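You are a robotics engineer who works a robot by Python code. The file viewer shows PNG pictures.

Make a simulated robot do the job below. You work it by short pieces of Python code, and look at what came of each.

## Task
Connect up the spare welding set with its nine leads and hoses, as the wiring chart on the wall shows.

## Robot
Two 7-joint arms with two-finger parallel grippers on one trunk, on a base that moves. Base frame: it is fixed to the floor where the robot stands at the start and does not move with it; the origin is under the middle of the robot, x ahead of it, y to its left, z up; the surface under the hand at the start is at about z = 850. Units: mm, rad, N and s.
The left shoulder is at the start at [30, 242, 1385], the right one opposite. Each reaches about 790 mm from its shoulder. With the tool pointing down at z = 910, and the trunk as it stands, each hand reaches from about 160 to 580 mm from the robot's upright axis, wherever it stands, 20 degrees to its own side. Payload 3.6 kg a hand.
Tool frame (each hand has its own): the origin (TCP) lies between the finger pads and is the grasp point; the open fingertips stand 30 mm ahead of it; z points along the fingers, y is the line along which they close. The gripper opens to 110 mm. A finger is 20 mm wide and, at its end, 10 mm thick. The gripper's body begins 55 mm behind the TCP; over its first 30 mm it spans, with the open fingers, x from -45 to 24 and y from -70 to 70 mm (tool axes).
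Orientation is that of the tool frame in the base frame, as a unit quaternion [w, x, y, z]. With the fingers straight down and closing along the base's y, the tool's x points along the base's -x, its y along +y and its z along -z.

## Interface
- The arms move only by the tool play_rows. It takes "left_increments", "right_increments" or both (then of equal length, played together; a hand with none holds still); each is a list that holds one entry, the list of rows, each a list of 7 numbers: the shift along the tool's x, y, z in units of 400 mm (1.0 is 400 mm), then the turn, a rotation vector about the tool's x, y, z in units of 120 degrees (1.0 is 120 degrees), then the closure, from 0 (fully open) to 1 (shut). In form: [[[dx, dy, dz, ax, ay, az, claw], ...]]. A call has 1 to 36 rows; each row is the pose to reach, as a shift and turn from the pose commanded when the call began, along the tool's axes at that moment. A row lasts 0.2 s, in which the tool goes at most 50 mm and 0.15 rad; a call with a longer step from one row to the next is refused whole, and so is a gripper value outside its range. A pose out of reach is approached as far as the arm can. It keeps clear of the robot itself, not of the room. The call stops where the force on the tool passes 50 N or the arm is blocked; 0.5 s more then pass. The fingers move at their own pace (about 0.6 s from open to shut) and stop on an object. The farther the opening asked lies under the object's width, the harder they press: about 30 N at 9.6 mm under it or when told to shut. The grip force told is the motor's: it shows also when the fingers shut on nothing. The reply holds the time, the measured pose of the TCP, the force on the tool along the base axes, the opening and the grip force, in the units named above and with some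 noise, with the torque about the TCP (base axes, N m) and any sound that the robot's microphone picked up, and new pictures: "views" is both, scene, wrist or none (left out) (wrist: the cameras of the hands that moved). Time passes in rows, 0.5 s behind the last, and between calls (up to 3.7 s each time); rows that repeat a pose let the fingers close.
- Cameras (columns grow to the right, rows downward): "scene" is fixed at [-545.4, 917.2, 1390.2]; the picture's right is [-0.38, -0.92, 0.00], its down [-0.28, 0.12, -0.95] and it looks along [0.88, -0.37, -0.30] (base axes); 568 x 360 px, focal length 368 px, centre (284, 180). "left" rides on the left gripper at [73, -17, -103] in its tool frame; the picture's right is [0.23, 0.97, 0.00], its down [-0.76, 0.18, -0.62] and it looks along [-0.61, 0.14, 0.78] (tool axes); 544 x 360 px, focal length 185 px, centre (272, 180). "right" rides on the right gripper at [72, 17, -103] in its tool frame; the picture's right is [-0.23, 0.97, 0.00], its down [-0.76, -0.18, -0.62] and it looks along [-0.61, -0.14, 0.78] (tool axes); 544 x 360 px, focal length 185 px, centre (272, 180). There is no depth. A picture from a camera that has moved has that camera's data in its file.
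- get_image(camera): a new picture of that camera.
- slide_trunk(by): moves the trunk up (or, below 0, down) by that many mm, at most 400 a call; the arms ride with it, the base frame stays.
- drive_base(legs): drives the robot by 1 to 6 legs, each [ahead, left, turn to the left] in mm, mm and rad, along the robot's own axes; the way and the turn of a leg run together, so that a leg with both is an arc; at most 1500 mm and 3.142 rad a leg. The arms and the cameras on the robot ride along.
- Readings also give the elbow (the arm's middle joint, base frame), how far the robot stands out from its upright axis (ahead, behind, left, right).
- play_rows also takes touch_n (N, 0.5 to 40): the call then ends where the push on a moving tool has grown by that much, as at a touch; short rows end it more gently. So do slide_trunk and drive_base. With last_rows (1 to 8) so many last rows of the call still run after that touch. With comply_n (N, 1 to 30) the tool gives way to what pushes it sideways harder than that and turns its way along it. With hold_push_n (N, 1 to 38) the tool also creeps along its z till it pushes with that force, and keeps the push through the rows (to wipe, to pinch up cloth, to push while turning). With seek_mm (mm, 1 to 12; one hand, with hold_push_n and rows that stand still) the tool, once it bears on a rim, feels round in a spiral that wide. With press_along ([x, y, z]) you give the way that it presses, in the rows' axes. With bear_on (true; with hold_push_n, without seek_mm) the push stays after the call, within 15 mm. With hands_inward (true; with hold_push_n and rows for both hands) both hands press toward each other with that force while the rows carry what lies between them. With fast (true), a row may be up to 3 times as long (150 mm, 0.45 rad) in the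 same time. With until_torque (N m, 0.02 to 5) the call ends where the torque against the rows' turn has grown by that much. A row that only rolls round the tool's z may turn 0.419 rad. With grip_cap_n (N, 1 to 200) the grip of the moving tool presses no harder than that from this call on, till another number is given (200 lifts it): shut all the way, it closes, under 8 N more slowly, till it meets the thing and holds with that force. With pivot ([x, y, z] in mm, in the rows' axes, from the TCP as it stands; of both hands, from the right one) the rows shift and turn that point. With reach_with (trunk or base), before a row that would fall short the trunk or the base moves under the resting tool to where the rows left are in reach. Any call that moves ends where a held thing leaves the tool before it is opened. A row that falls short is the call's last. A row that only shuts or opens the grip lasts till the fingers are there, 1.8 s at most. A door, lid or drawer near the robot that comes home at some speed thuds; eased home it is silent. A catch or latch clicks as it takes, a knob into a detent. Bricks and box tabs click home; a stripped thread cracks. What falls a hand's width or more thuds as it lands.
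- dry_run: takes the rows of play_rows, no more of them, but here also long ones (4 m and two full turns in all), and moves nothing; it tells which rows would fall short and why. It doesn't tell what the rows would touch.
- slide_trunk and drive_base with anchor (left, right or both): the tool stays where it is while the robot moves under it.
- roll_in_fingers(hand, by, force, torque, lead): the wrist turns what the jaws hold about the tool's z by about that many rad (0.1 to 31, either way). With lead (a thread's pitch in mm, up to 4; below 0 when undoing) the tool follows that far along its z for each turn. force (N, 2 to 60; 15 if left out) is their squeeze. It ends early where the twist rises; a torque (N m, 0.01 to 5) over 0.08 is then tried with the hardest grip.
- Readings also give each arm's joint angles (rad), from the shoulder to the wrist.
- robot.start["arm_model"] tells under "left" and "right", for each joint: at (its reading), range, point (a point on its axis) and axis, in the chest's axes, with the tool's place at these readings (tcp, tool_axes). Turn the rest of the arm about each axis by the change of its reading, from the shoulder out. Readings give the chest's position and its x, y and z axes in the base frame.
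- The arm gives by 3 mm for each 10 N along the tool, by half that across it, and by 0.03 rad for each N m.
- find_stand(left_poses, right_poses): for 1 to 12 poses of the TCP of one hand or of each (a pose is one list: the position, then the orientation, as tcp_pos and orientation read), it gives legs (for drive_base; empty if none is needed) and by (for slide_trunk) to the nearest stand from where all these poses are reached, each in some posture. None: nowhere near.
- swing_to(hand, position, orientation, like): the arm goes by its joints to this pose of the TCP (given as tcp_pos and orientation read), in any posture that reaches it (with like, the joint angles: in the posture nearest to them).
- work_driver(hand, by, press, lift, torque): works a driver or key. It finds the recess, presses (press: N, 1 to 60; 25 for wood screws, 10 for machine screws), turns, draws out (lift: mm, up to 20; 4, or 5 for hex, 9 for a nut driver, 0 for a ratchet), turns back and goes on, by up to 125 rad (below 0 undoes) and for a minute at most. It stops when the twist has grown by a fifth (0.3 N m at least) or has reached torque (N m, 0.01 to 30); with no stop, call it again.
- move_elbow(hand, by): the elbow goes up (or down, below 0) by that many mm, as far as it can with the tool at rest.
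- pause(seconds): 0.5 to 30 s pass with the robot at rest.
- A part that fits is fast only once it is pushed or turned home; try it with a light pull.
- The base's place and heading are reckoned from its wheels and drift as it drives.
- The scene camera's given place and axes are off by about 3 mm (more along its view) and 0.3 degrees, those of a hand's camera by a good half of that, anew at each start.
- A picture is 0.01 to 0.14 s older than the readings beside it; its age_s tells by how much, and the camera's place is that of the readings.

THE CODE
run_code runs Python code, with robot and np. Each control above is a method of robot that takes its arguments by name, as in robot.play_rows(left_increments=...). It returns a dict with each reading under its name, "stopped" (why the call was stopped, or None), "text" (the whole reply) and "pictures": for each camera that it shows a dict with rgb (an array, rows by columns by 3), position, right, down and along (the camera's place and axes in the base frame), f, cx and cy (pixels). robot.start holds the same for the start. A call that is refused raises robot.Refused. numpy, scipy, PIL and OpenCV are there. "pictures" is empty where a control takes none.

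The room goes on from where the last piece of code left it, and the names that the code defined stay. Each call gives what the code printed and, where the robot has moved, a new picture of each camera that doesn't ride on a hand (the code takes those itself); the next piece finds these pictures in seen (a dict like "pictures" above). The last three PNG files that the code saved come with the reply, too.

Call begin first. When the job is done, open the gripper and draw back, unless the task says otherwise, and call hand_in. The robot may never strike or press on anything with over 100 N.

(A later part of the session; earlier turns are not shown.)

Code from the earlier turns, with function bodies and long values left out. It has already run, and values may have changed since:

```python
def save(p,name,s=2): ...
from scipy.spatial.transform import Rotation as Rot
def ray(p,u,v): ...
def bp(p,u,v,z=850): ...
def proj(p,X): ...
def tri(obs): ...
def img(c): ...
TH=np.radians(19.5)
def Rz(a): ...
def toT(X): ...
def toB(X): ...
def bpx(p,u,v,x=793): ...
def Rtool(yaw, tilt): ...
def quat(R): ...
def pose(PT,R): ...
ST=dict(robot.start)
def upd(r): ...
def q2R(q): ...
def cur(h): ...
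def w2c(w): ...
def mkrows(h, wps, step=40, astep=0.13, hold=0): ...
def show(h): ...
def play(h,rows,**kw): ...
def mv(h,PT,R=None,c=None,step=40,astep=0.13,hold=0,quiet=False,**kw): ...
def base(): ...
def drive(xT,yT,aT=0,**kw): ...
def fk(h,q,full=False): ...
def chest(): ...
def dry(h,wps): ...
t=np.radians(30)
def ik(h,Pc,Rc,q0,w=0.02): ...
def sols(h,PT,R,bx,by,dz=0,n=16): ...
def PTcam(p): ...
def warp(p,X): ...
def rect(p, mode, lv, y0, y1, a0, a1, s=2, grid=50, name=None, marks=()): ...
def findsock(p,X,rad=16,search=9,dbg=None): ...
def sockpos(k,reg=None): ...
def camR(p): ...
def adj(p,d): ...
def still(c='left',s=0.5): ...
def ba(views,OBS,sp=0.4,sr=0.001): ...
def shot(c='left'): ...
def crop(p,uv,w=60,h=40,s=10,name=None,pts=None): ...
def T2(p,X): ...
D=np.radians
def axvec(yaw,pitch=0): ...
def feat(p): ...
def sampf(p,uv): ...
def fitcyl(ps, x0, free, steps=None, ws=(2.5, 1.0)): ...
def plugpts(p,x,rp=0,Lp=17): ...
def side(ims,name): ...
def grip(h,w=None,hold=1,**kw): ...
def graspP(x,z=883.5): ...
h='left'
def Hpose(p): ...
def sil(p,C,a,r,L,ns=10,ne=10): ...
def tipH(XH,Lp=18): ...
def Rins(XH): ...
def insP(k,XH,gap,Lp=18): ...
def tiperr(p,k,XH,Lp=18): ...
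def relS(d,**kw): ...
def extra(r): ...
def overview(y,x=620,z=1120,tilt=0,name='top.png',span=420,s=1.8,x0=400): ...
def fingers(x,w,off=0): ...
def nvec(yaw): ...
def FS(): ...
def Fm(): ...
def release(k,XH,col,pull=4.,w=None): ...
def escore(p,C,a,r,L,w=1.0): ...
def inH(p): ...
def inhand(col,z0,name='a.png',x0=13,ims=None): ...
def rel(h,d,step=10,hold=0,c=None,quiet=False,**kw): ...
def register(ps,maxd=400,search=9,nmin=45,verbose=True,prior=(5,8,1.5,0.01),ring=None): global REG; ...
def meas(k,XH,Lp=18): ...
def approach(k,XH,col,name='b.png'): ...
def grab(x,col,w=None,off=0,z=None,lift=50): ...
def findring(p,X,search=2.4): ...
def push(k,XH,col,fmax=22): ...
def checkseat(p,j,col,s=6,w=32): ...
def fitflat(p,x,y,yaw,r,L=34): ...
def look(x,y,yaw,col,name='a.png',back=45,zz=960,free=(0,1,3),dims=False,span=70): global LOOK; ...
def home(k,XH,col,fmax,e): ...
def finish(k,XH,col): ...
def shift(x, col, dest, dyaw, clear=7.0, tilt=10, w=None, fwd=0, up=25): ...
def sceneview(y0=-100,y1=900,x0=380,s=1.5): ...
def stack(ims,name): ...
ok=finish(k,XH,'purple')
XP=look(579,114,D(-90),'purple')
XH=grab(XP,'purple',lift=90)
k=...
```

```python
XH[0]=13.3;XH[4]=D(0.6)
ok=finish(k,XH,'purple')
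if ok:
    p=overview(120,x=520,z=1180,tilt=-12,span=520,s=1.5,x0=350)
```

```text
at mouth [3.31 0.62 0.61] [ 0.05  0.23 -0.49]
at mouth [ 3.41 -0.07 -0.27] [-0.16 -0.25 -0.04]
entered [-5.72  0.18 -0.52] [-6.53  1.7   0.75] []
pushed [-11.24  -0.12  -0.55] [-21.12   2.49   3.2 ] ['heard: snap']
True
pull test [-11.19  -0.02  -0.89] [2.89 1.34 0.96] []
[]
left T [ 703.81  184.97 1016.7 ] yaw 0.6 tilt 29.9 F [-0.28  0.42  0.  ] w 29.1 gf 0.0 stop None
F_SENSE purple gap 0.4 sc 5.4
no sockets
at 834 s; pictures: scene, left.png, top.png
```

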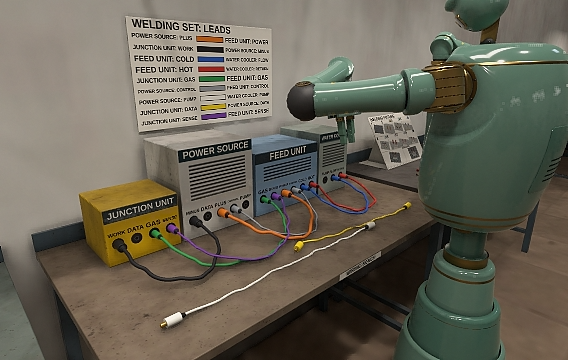

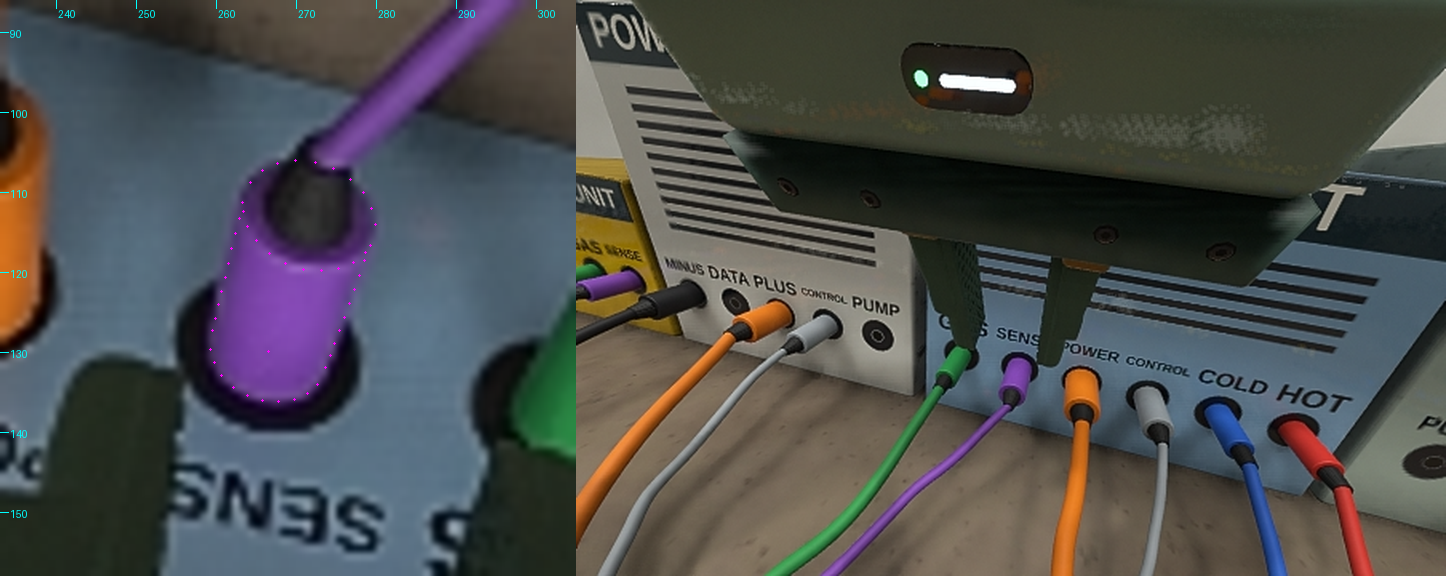

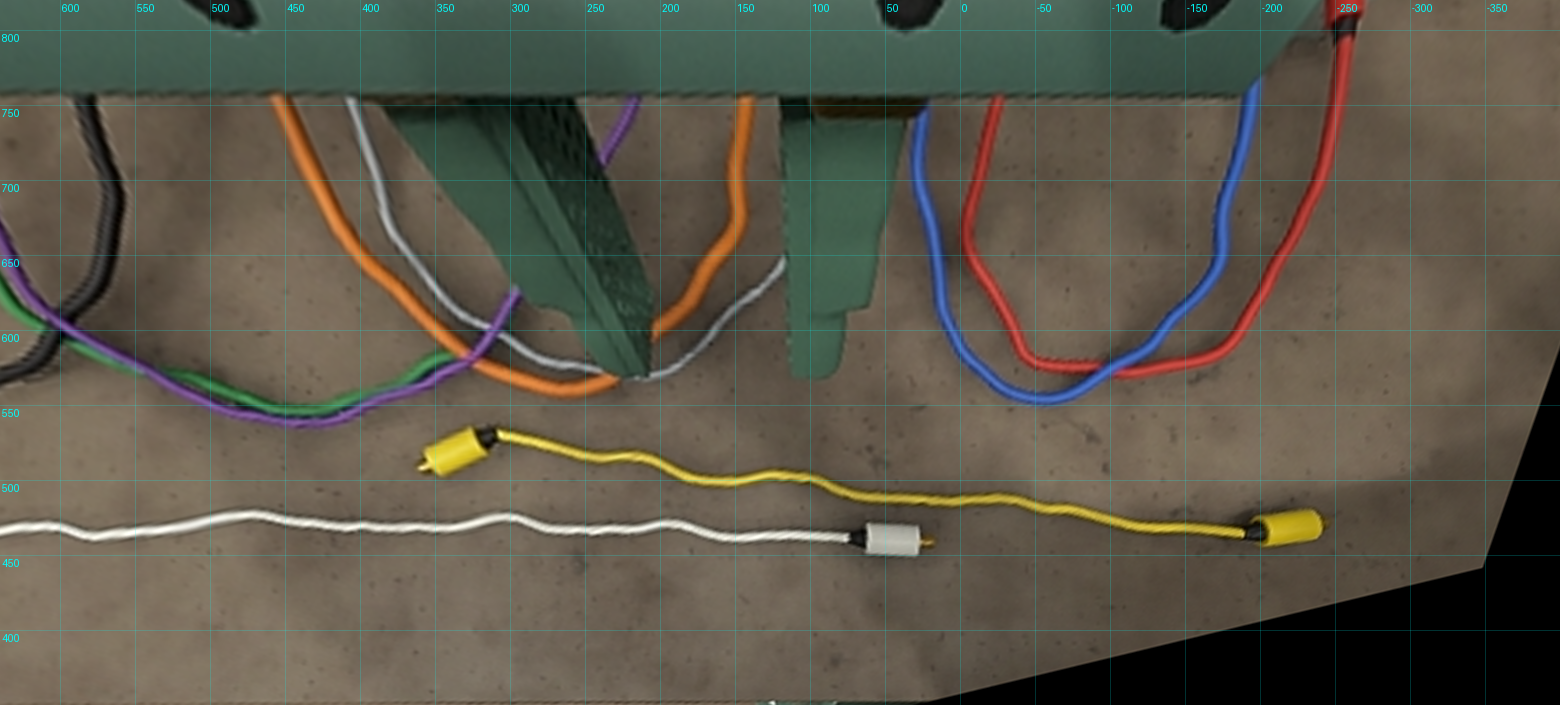

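```python
def predict(PT,R,bx,by,ba,q0=(0.86,0.6,-1.2,1.4,1.2,-1.85,2.6)):
    Rb=Rz(TH+ba);c=toB([bx,by,0])+Rb@np.array([23,0,1337]);C=Rb@Rot.from_euler('y',0.047).as_matrix()
    q,e=ik('left',C.T@(toB(PT)-c),C.T@R,np.array(q0),w=0.05);return q,round(e,3)
print(predict([575,805,883],Rtool(D(80),t),171,398,D(8)))
for st in [(175,-60,0),(130,-60,20),(130,-80,35),(150,0,35),(100,-100,20),(150,-100,20),(175,-100,30)]:
    print(st,predict([525,324,883],Rtool(D(116),t),st[0],st[1],D(st[2])),predict([519,337,883],Rtool(D(65),t),st[0],st[1],D(st[2]))[0][6].round(2))
```

```text
(array([ 0.27,  0.13, -0.11,  1.49,  0.26, -1.91,  1.94]), np.float64(0.0))
(175, -60, 0) (array([ 0.2 , -0.15,  0.34,  1.62,  0.04, -2.18,  2.35]), np.float64(0.001)) 1.98
(130, -60, 20) (array([ 0.62, -0.15, -0.14,  0.93,  0.14, -2.06,  2.56]), np.float64(0.001)) 1.82
(130, -80, 35) (array([ 1.05, -0.28, -1.18,  0.22,  0.89, -1.6 ,  2.57]), np.float64(0.13)) 1.87
(150, 0, 35) (array([ 0.88, -0.29, -1.01,  0.52,  0.78, -1.94,  2.85]), np.float64(0.003)) 2.02
(100, -100, 20) (array([ 0.85, -0.09, -0.22,  0.55,  0.19, -1.84,  2.52]), np.float64(0.001)) 1.77
(150, -100, 20) (array([ 0.57, -0.11, -0.06,  1.03,  0.11, -2.04,  2.44]), np.float64(0.001)) 1.75
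(175, -100, 30) (array([ 0.65, -0.12, -0.35,  0.89,  0.27, -2.02,  2.52]), np.float64(0.001)) 1.76
at 834 s; pictures: none, as the robot has not moved
```

```python
r=dry(h,[([520,330,1050],Rtool(D(60),0)),([500,378,960],Rtool(D(116),0)),([525,324,925],Rtool(D(116),t)),([525,324,883],Rtool(D(116),t))])
r=dry(h,[([520,330,1050],Rtool(D(60),0)),([519,337,925],Rtool(D(70),t)),([519,337,883],Rtool(D(70),t))])
```

```text
9 left hand would fall short: row 7, 8, 9 (row 7: joint 7 at its end (1 is at the shoulder); short by 31.0 mm and 0.262 rad; another posture of the arm reaches the last pose; with reach_with the robot looks for a place from which the rows are in reach)
6 every row is in reach
at 834 s; pictures: scene
```

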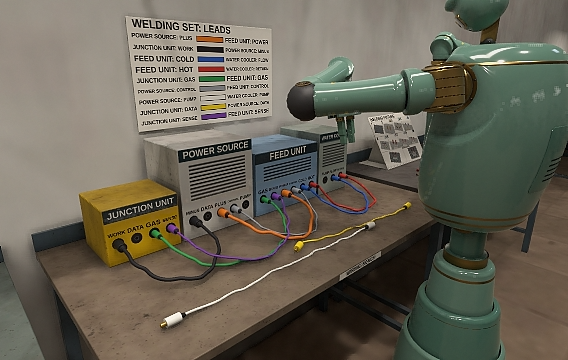

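```python
mv(h,[520,330,1050],Rtool(D(60),0),quiet=True)
mv(h,[502,372,960],Rtool(D(112),0),c=w2c(34));p=still()
XP,sc=fitflat(p,519,337,D(116),10);print(XP,np.degrees(XP[3]),sc)
crop(p,proj(p,XP[:3]),60,45,6,pts=plugpts(p,XP,4.6,12),name='c.png')
if sc>3.5:
    ok=shift(XP,'yellow',(512,352),D(62),clear=2.5,tilt=0,w=31,up=10)
    if ok: XP=look(512,352,D(65),'yellow')
```

```text
left T [502.72 370.22 961.4 ] yaw 112.2 tilt 0.3 F [-0.65  0.55  0.  ] w 34.5 gf 0.0 stop None
[519.1  332.19 860.     2.02   0.    10.    34.  ] 115.4962073961526 6.72540283203125
left T [520.79 331.68 882.9 ] yaw 115.3 tilt 0.5 F [ 0.57 -0.2  -0.8 ] w 31.4 gf 0.0 stop None
left T [519.47 330.66 882.7 ] yaw 115.3 tilt 0.5 F [ 0.38  0.18 -0.7 ] w 19.9 gf 29.7 stop None
left T [512.41 352.36 883.2 ] yaw 62.1 tilt 0.3 F [0.48 0.47 1.1 ] w 19.9 gf 30.2 stop None
plug [510.72 358.67 860.  ] yaw,pitch [78.3  0. ] r,L [10. 34.] sc 5.89 flat fit [510.63 358.75 860.  ] 77.9 q [0.131, 0.86, -0.565, 1.988, 1.054, -2.192, 2.772]
at 853 s; pictures: scene, c.png, b.png, a.png
```

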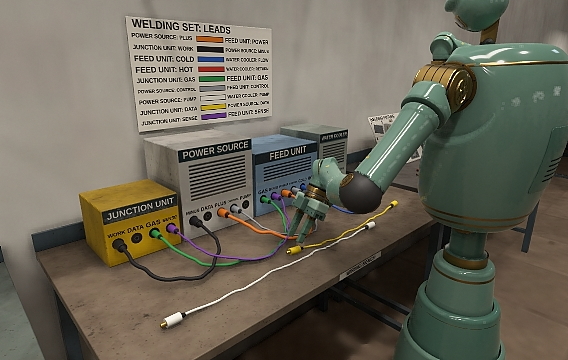

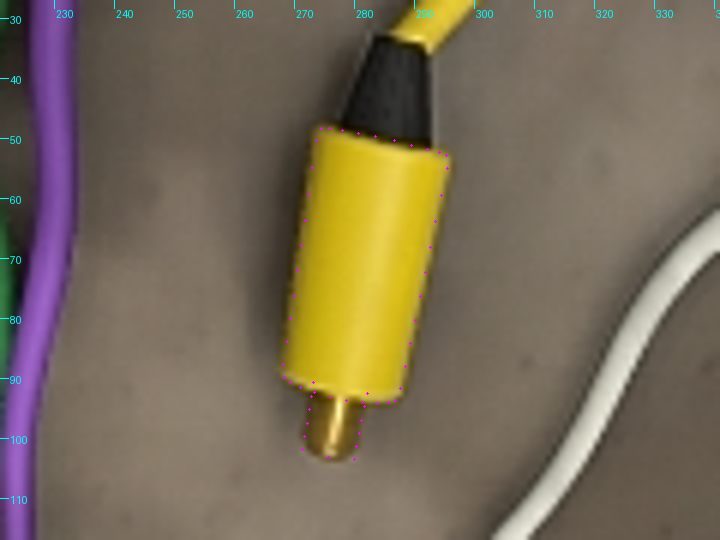

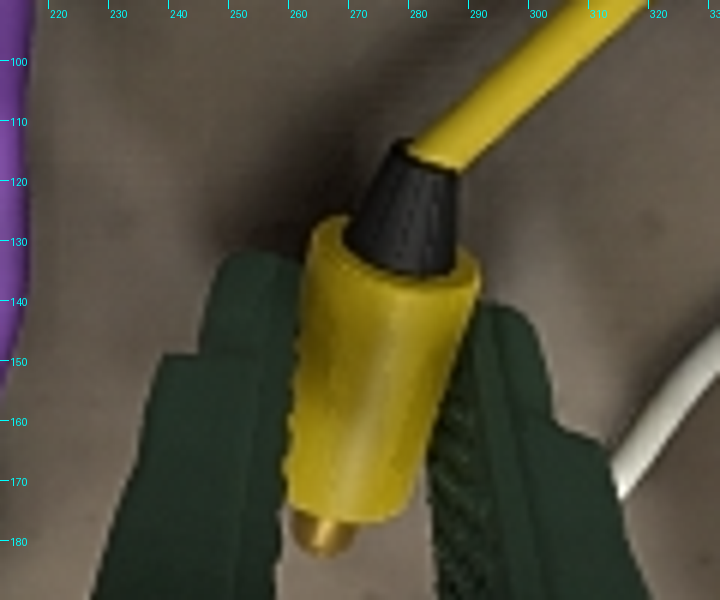

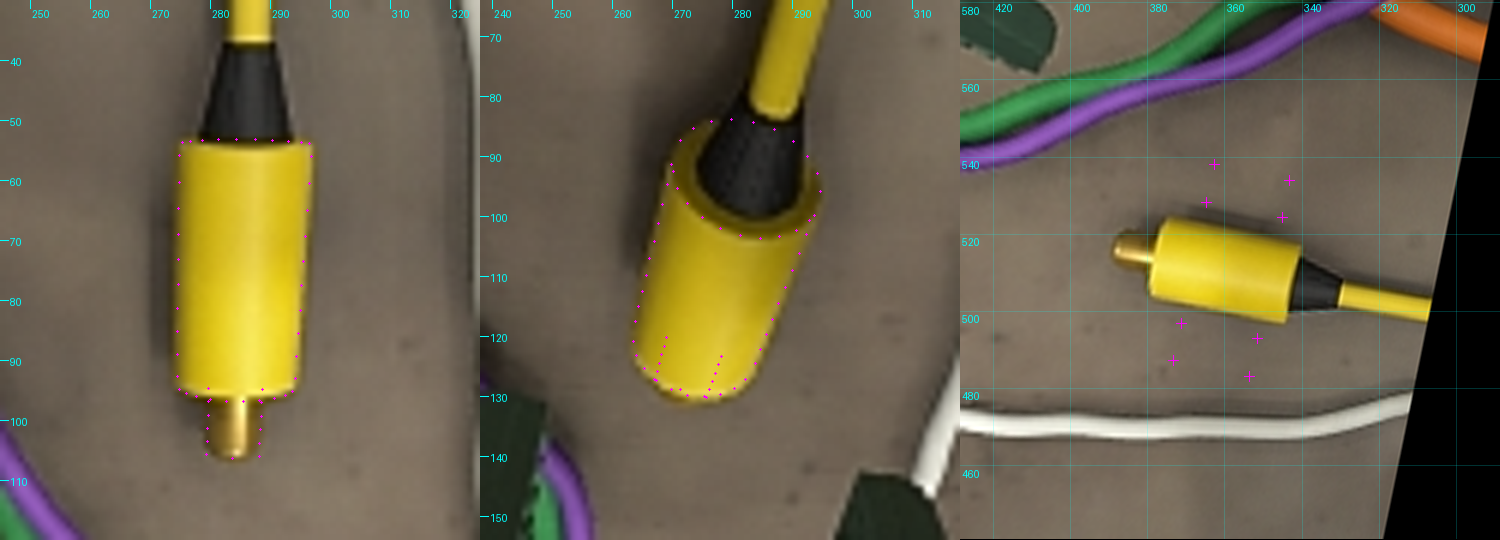

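```python
XH=grab(XP,'yellow',lift=90)
if XH is not None:
    mv(h,[525,360,990],Rtool(D(65),t),quiet=True,step=25)
    r=upd(robot.drive_base(legs=[[0,240,0]],touch_n=5));print(np.array(base()),r['stopped']);show(h)
    r=drive(175,430,0,touch_n=5);show(h)
    mv(h,[515,840,1130],Rtool(D(60),t),step=20)
    sceneview(100,950).save('top.png')
```

```text
left T [507.47 345.31 883.9 ] yaw 77.8 tilt 30.1 F [ 0.58  0.43 -0.3 ] w 19.6 gf 29.6 stop None
z 883.3 883.9 883.8
inhand [ 10.79   1.4  -23.5 ] 4.65 free [ 10.73   1.4  -23.5 ] pitch -0.1 4.65 w 19.2
left T [508.33 345.64 974.7 ] yaw 77.9 tilt 30.1 F [ 0.2  -0.92 -1.  ] w 19.2 gf 29.6 stop None
inhand [ 10.72   1.4  -23.5 ] 4.88 free [ 10.65   1.4  -23.5 ] pitch 0.4 4.89 w 19.2
[172.62 189.98   0.  ] None
left T [522.56 602.42 989.8 ] yaw 65.4 tilt 30.0 F [-0.19  0.07 -0.8 ] w 19.2 gf 29.9 stop None
base [174.9  435.18   0.  ] None
left T [527.18 847.01 989.3 ] yaw 65.2 tilt 29.8 F [ 0.12 -0.26 -0.5 ] w 19.2 gf 30.2 stop None
left T [ 514.71  839.97 1130.8 ] yaw 60.1 tilt 30.0 F [ 0.32 -0.01 -0.2 ] w 19.2 gf 30.4 stop None
at 873 s; pictures: scene, b.png, top.png
```

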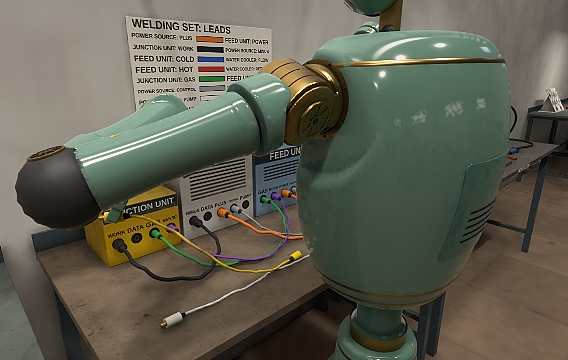

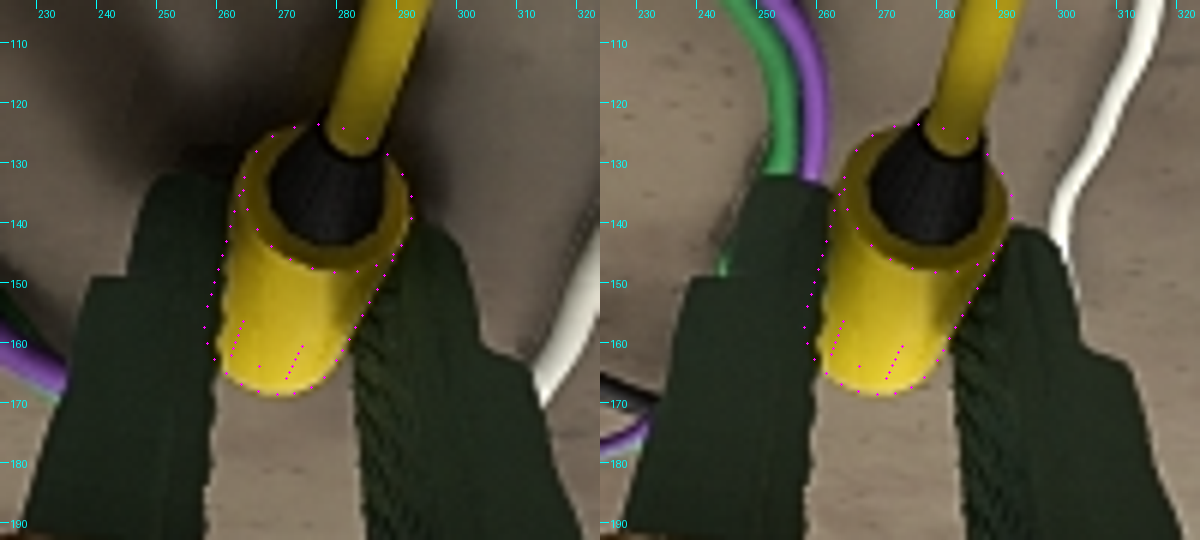

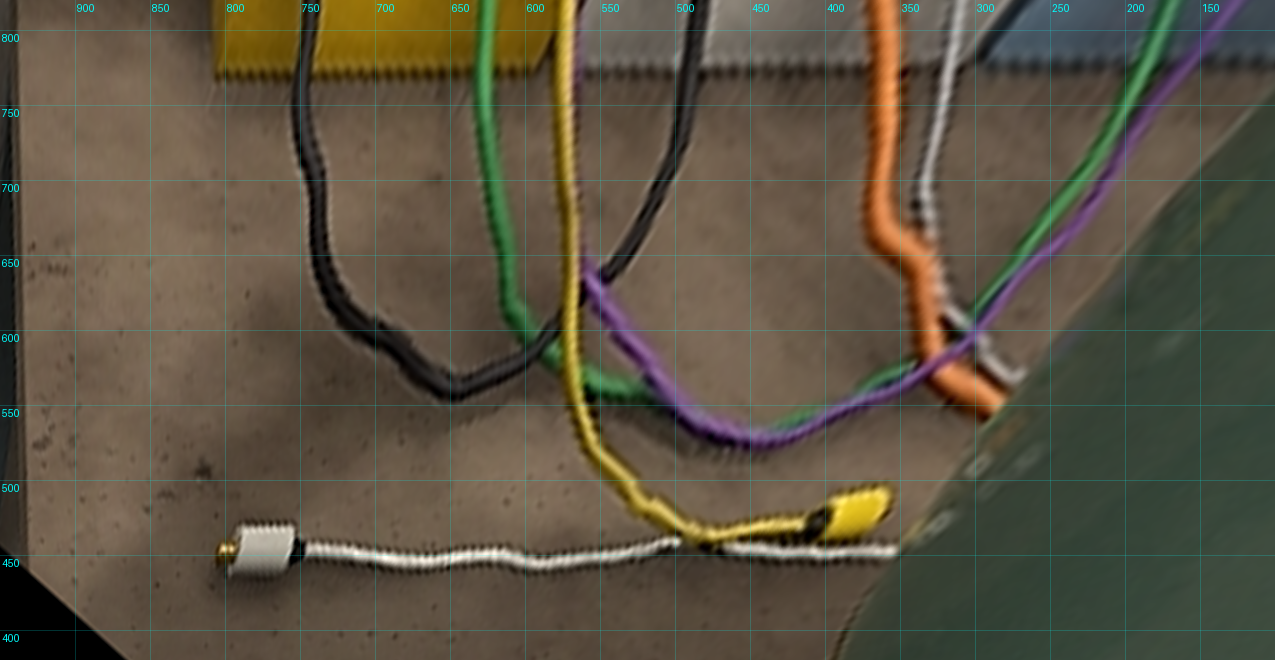

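```python
k='J_DATA'
mv(h,[680,825,1140],Rtool(D(40),t),step=20,quiet=True)
mv(h,[680,730,1030],Rtool(D(5),t),step=20,quiet=True)
p=approach(k,XH,'yellow',name='c.png')
```

```text
REG [799.71   4.17 914.14] yaw 0.24 J_SENSE:49(-0.0,0.0) P_MINUS:45(-0.2,-0.1) P_DATA:59(-0.0,-0.0) [array([-0.  , -0.02])]
REG [800.4    4.5  915.41] yaw 0.23 J_GAS:52(-0.3,-0.3) J_SENSE:48(-0.3,-0.3) [array([-0.02, -0.01])]
ring [0. 0.] 5.75 22.1 tip [12.65 -0.86 -0.85] [0.38 0.03]
left T [745.01 716.83 938.8 ] yaw 0.6 tilt 30.1 F [ 0.18 -0.38 -1.1 ] w 19.3 gf 30.2 stop None
inhand now [ 10.85   1.4  -23.5 ] 0.1 4.78
at 882 s; pictures: scene, c.png
```

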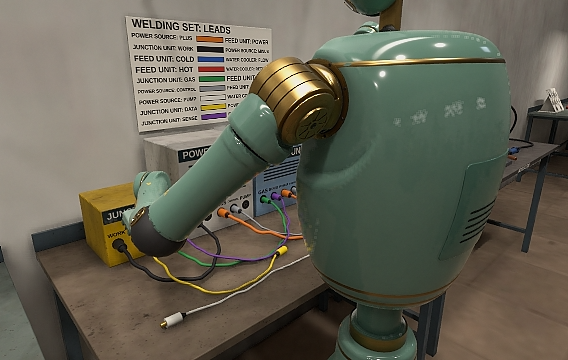

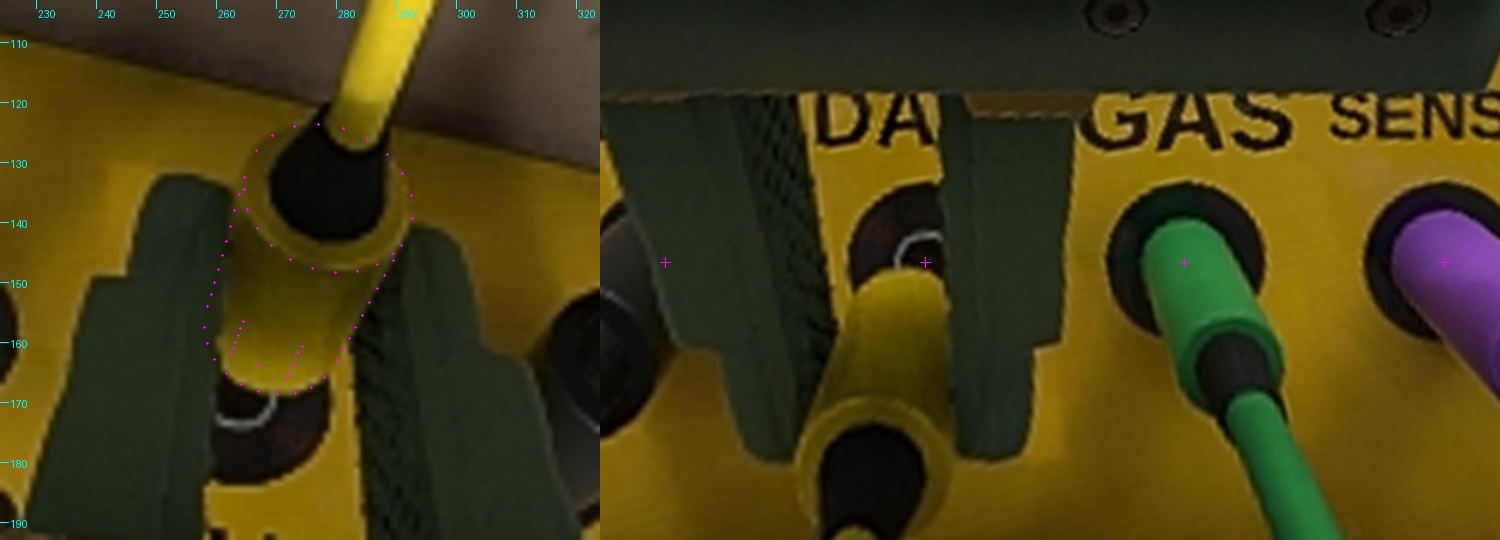

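```python
XH[0]=11.7;XH[2]=-24.1
ok=finish(k,XH,'yellow')
if ok:
    mv(h,[600,690,1120],Rtool(0,0),quiet=True)
    drive(175,230,0)
    p=overview(480,x=560,z=1120,tilt=-5,span=400,s=2,x0=400)
```

```text
at mouth [ 3.54 -0.61 -0.38] [-0.15 -0.02 -0.54]
at mouth [ 3.88  0.12 -0.  ] [ 0.07 -0.09 -0.35]
entered [-6.3  -0.19  0.27] [-5.87  0.7   1.11] []
pushed [-11.76  -0.21  -0.15] [-18.82   0.     2.95] ['heard: snap']
True
pull test [-11.76  -0.14  -0.18] [2.98 1.78 1.55] []
[]
left T [ 705.42  715.25 1017.8 ] yaw 0.5 tilt 30.2 F [ 1.19 -0.53  0.  ] w 29.1 gf 0.0 stop None
J_DATA yellow gap 0.7 sc 6.0
base [178.22 224.38   0.  ] None
no sockets
at 903 s; pictures: scene, left.png, top.png
```

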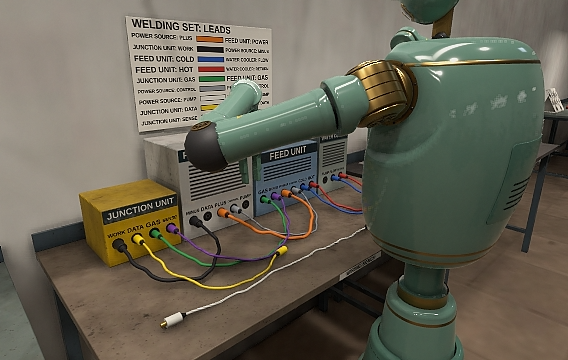

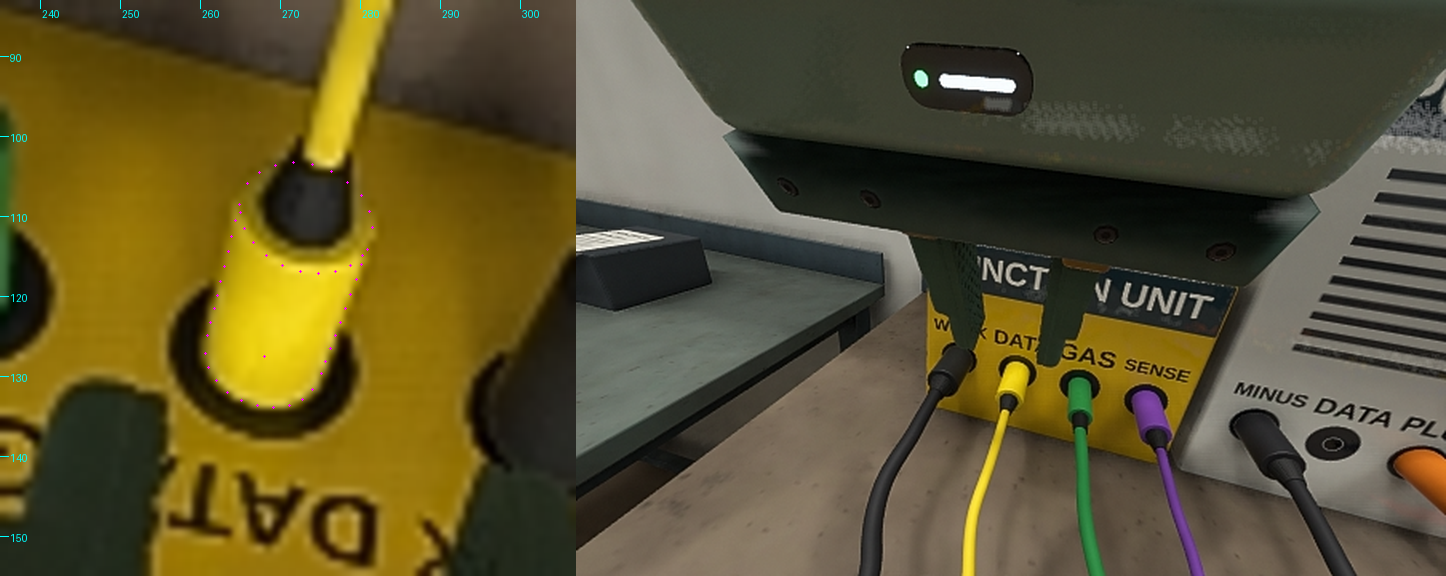

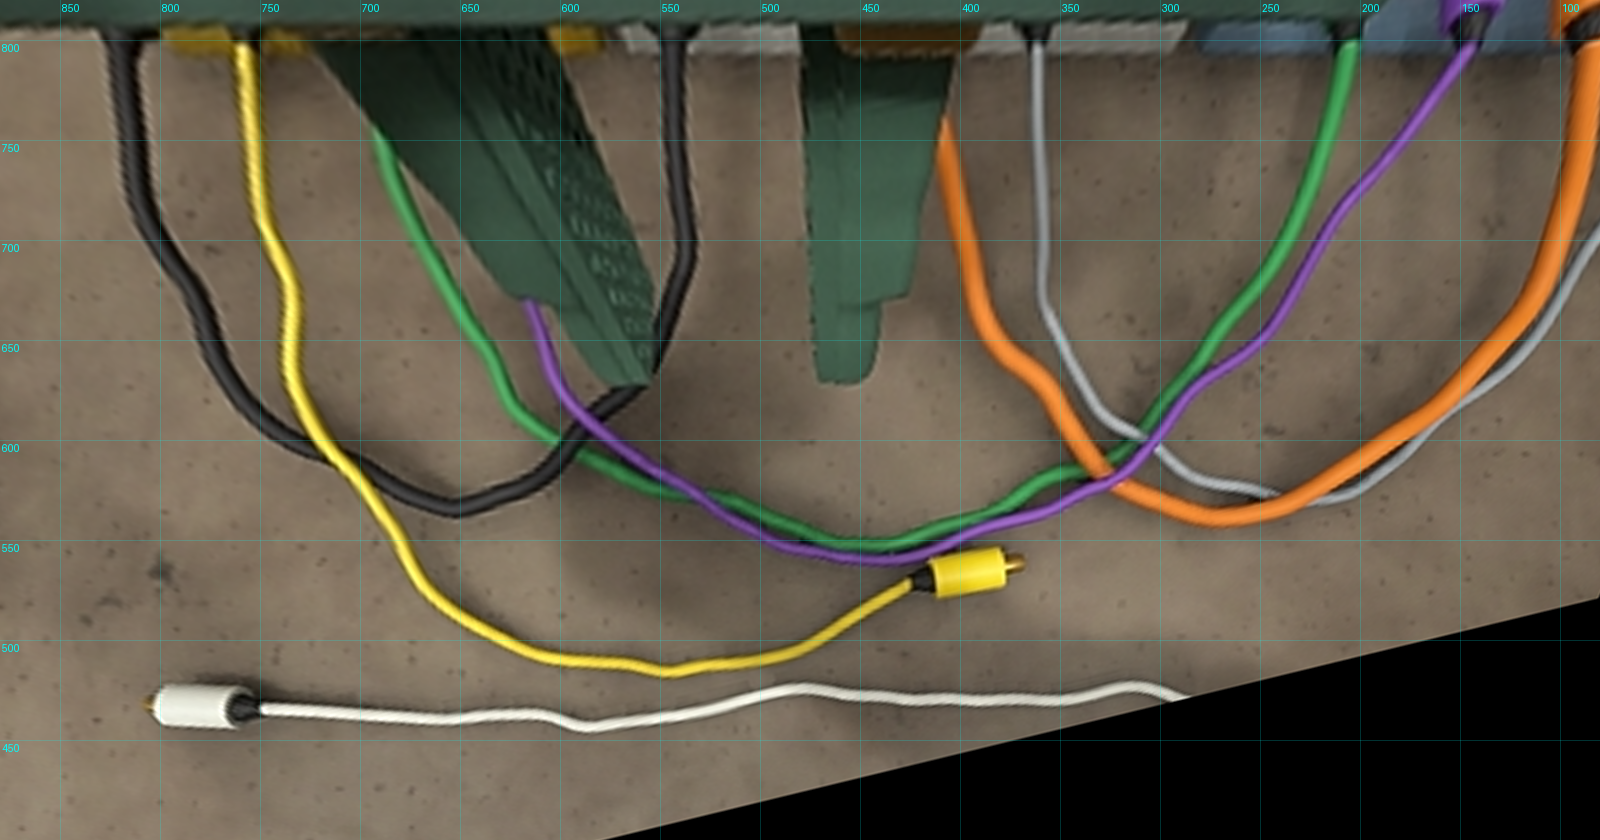

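```python
XP=look(534,395,D(-79),'yellow',free=(0,1,2,3,4))
p1,p2=LOOK
crop(p2,proj(p2,XP[:3]),70,55,7,name='b.png')
```

```text
plug [534.58 394.17 859.37] yaw,pitch [-80.17   5.24] r,L [10. 34.] sc 6.01 flat fit [534.3  394.43 860.  ] -80.2 q [0.141, 0.628, -0.442, 1.913, 1.485, -1.602, -0.386]
at 908 s; pictures: scene, a.png, b.png
```

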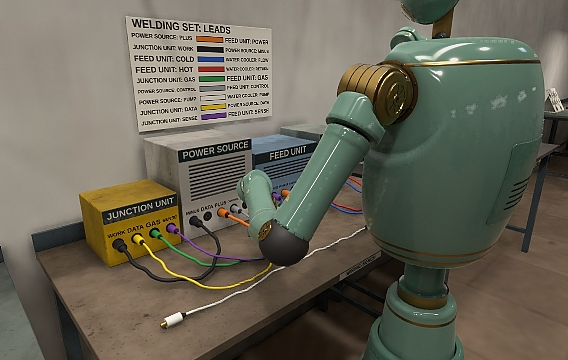

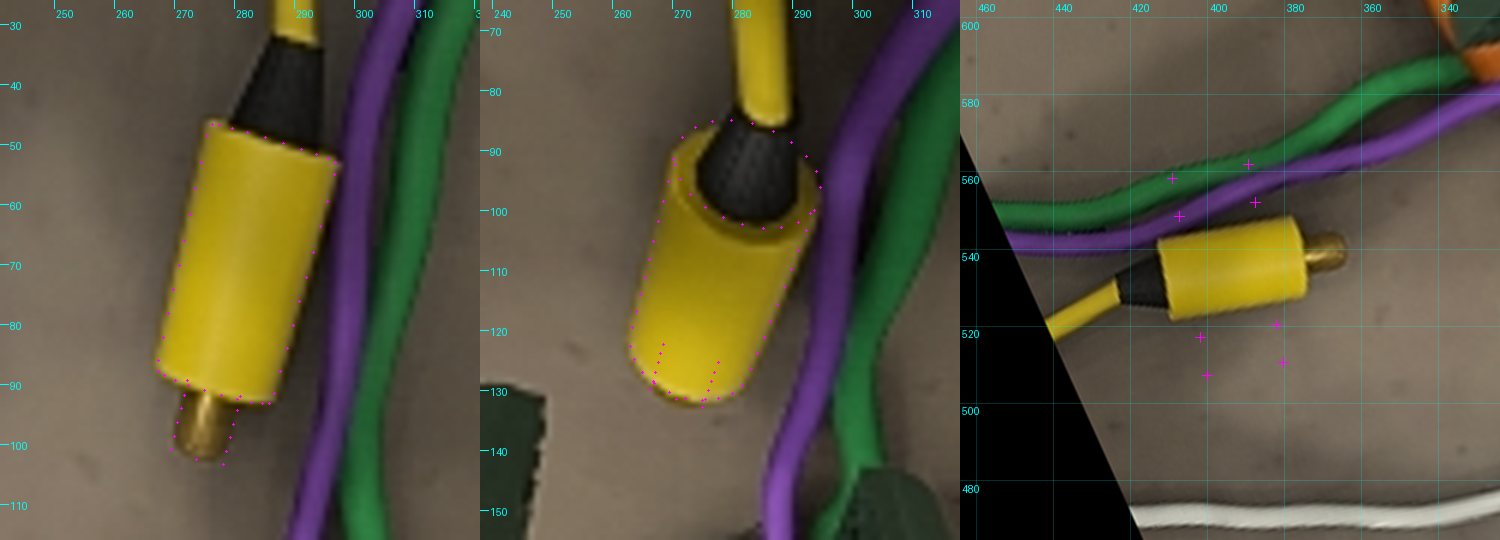

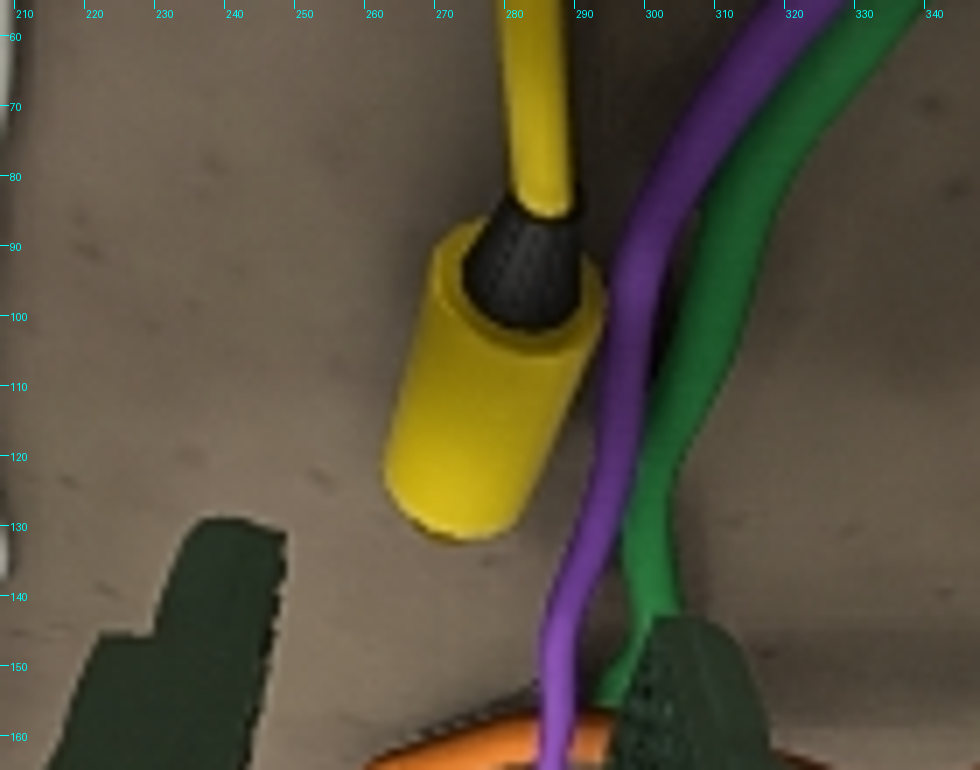

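```python
print(toT(ST['left_elbow']))
XP=np.array([534.4,394.3,860,D(-80.2),0,10,34])
mv(h,graspP(XP,891.5)+2.5*axvec(XP[3]),Rtool(XP[3],t),c=w2c(30),step=6,touch_n=3)
rel(h,-nvec(XP[3])*28,step=5,touch_n=5)
p=still();x,sc=fitflat(p,*(XP[:3]-nvec(XP[3])*22)[:2],XP[3],10);print(x,np.degrees(x[3]),sc)
crop(p,proj(p,x[:3]),70,55,7,pts=plugpts(p,x,4.6,12),name='a.png')
```

```text
[ 262.7   641.19 1077.4 ]
left T [532.99 405.97 892.4 ] yaw -80.5 tilt 30.1 F [-0.16  0.16  0.1 ] w 30.3 gf 0.1 stop None
left T [504.57 401.82 891.4 ] yaw -80.5 tilt 30.1 F [ 0.03 -0.22 -0.6 ] w 30.3 gf 0.0 stop None
[505.58 384.59 860.    -1.32   0.    10.    34.  ] -75.60674643650259 4.7928876876831055
at 912 s; pictures: scene, a.png
```

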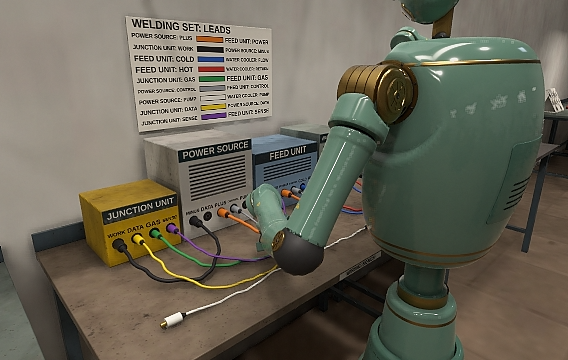

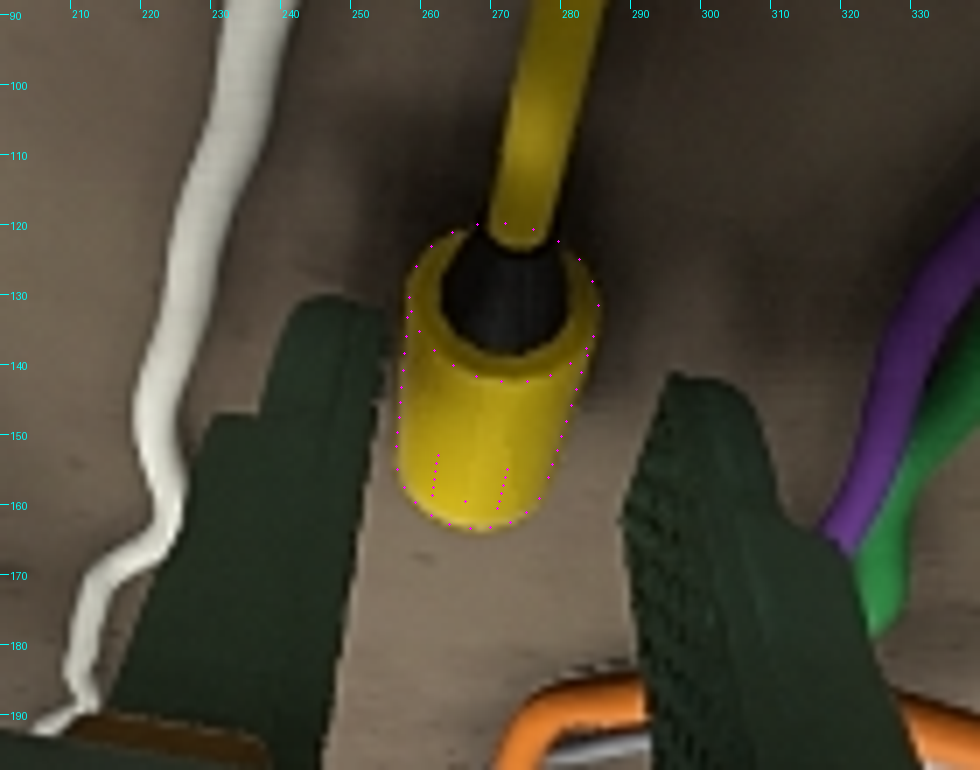

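```python
x[:3]-=1.0*axvec(x[3])
XH=grab(x,'yellow',w=29,off=1,lift=90)
if XH is not None:
    k='P_DATA'
    mv(h,[600,460,1010],Rtool(D(-30),t),quiet=True,step=25)
    mv(h,[660,480,990],Rtool(D(0),t),quiet=True,step=25)
    p=approach(k,XH,'yellow',name='c.png')
```

```text
left T [503.64 401.3  882.9 ] yaw -75.4 tilt 30.0 F [-0.58  1.05  0.4 ] w 19.2 gf 30.2 stop None
z 882.4 882.9 882.7
inhand [ 15.32   1.4  -22.76] 4.52 free [ 15.29   1.4  -22.76] pitch 0.2 4.53 w 19.2
left T [503.24 400.17 973.4 ] yaw -75.2 tilt 29.9 F [-0.01 -0.63 -0.7 ] w 19.2 gf 30.3 stop None
inhand [ 15.1    1.4  -22.76] 4.17 free [ 15.34   1.4  -22.76] pitch 1.1 4.25 w 19.2
REG [798.48   0.82 914.23] yaw 0.12 J_GAS:57(-0.1,0.0) J_SENSE:49(-0.2,0.1) P_CONTROL:49(-0.2,0.0) P_PUMP:72(-0.1,0.0) F_GAS:55(-0.2,0.0) [array([-0.07,  0.08])]
REG [799.42  -0.49 912.96] yaw -0.02 J_SENSE:48(-0.2,-0.0) P_CONTROL:49(-0.3,-0.1) P_PUMP:72(-0.2,-0.2) [array([-0.  , -0.05])]
ring [0. 0.] 5.75 24.4 tip [14.92 -0.5  -0.56] [ 0.32 -0.25]
left T [739.08 479.28 937.4 ] yaw 0.2 tilt 29.9 F [-0.04 -0.41  1.  ] w 19.7 gf 29.8 stop None
inhand now [ 13.1    1.4  -22.76] 5.5 5.06
at 924 s; pictures: scene, b.png, c.png
```

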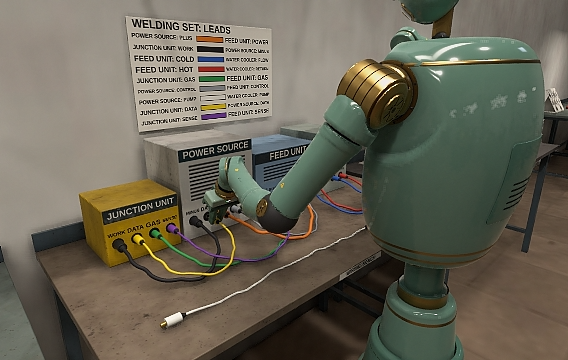

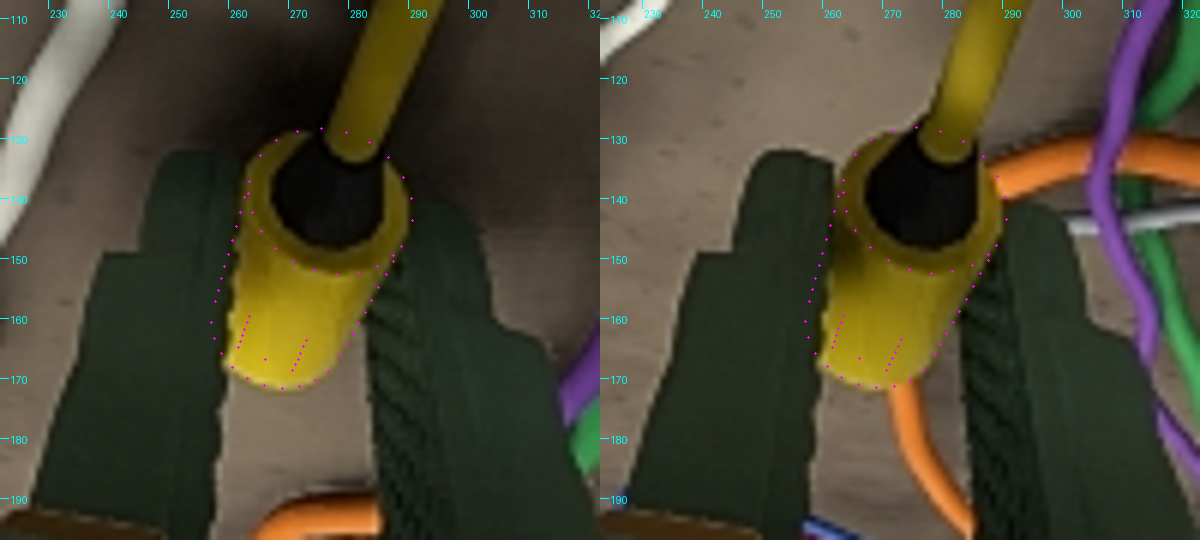

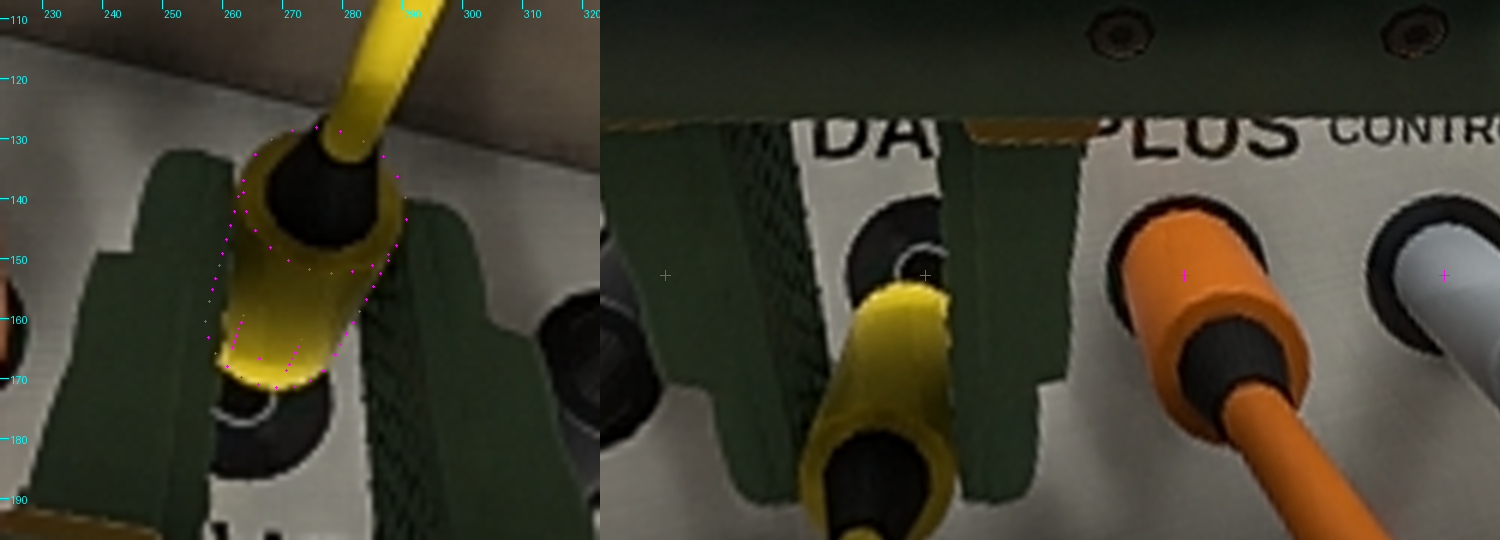

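```python
XH[0]=15.3;XH[1]=1.2;XH[4]=D(0.5)
ok=finish(k,XH,'yellow')
if ok:
    mv(h,[600,470,1120],Rtool(0,0),quiet=True)
    drive(175,-100,0)
    p=overview(100,x=520,z=1150,tilt=-10,span=450,s=1.75,x0=360)
```

```text
at mouth [ 3.98 -1.07  0.1 ] [-0.06  0.01 -0.51]
at mouth [3.52 0.44 0.69] [ 0.17 -0.17 -0.4 ]
entered [-4.8   0.13 -0.55] [-3.56 -0.19  0.84] ['stopped in row 9 (left hand): ']
pushed [-10.11   0.07  -0.44] [-8.18 -0.3   3.11] ['heard: snap']
pushed [-10.18   0.02  -0.45] [-7.6   0.89  3.16] []
pushed [-10.36   0.13  -0.28] [-6.88  0.49  2.79] []
True
pull test [-10.27   0.15  -0.46] [5.39 0.77 1.52] []
[]
left T [ 703.64  478.67 1016.8 ] yaw 0.1 tilt 28.0 F [ 0.05 -0.76 -0.3 ] w 28.6 gf 0.1 stop None
P_DATA yellow gap -0.3 sc 6.5
base [ 169.59 -112.46   -0.01] None
no sockets
at 951 s; pictures: scene, left.png, top.png
```

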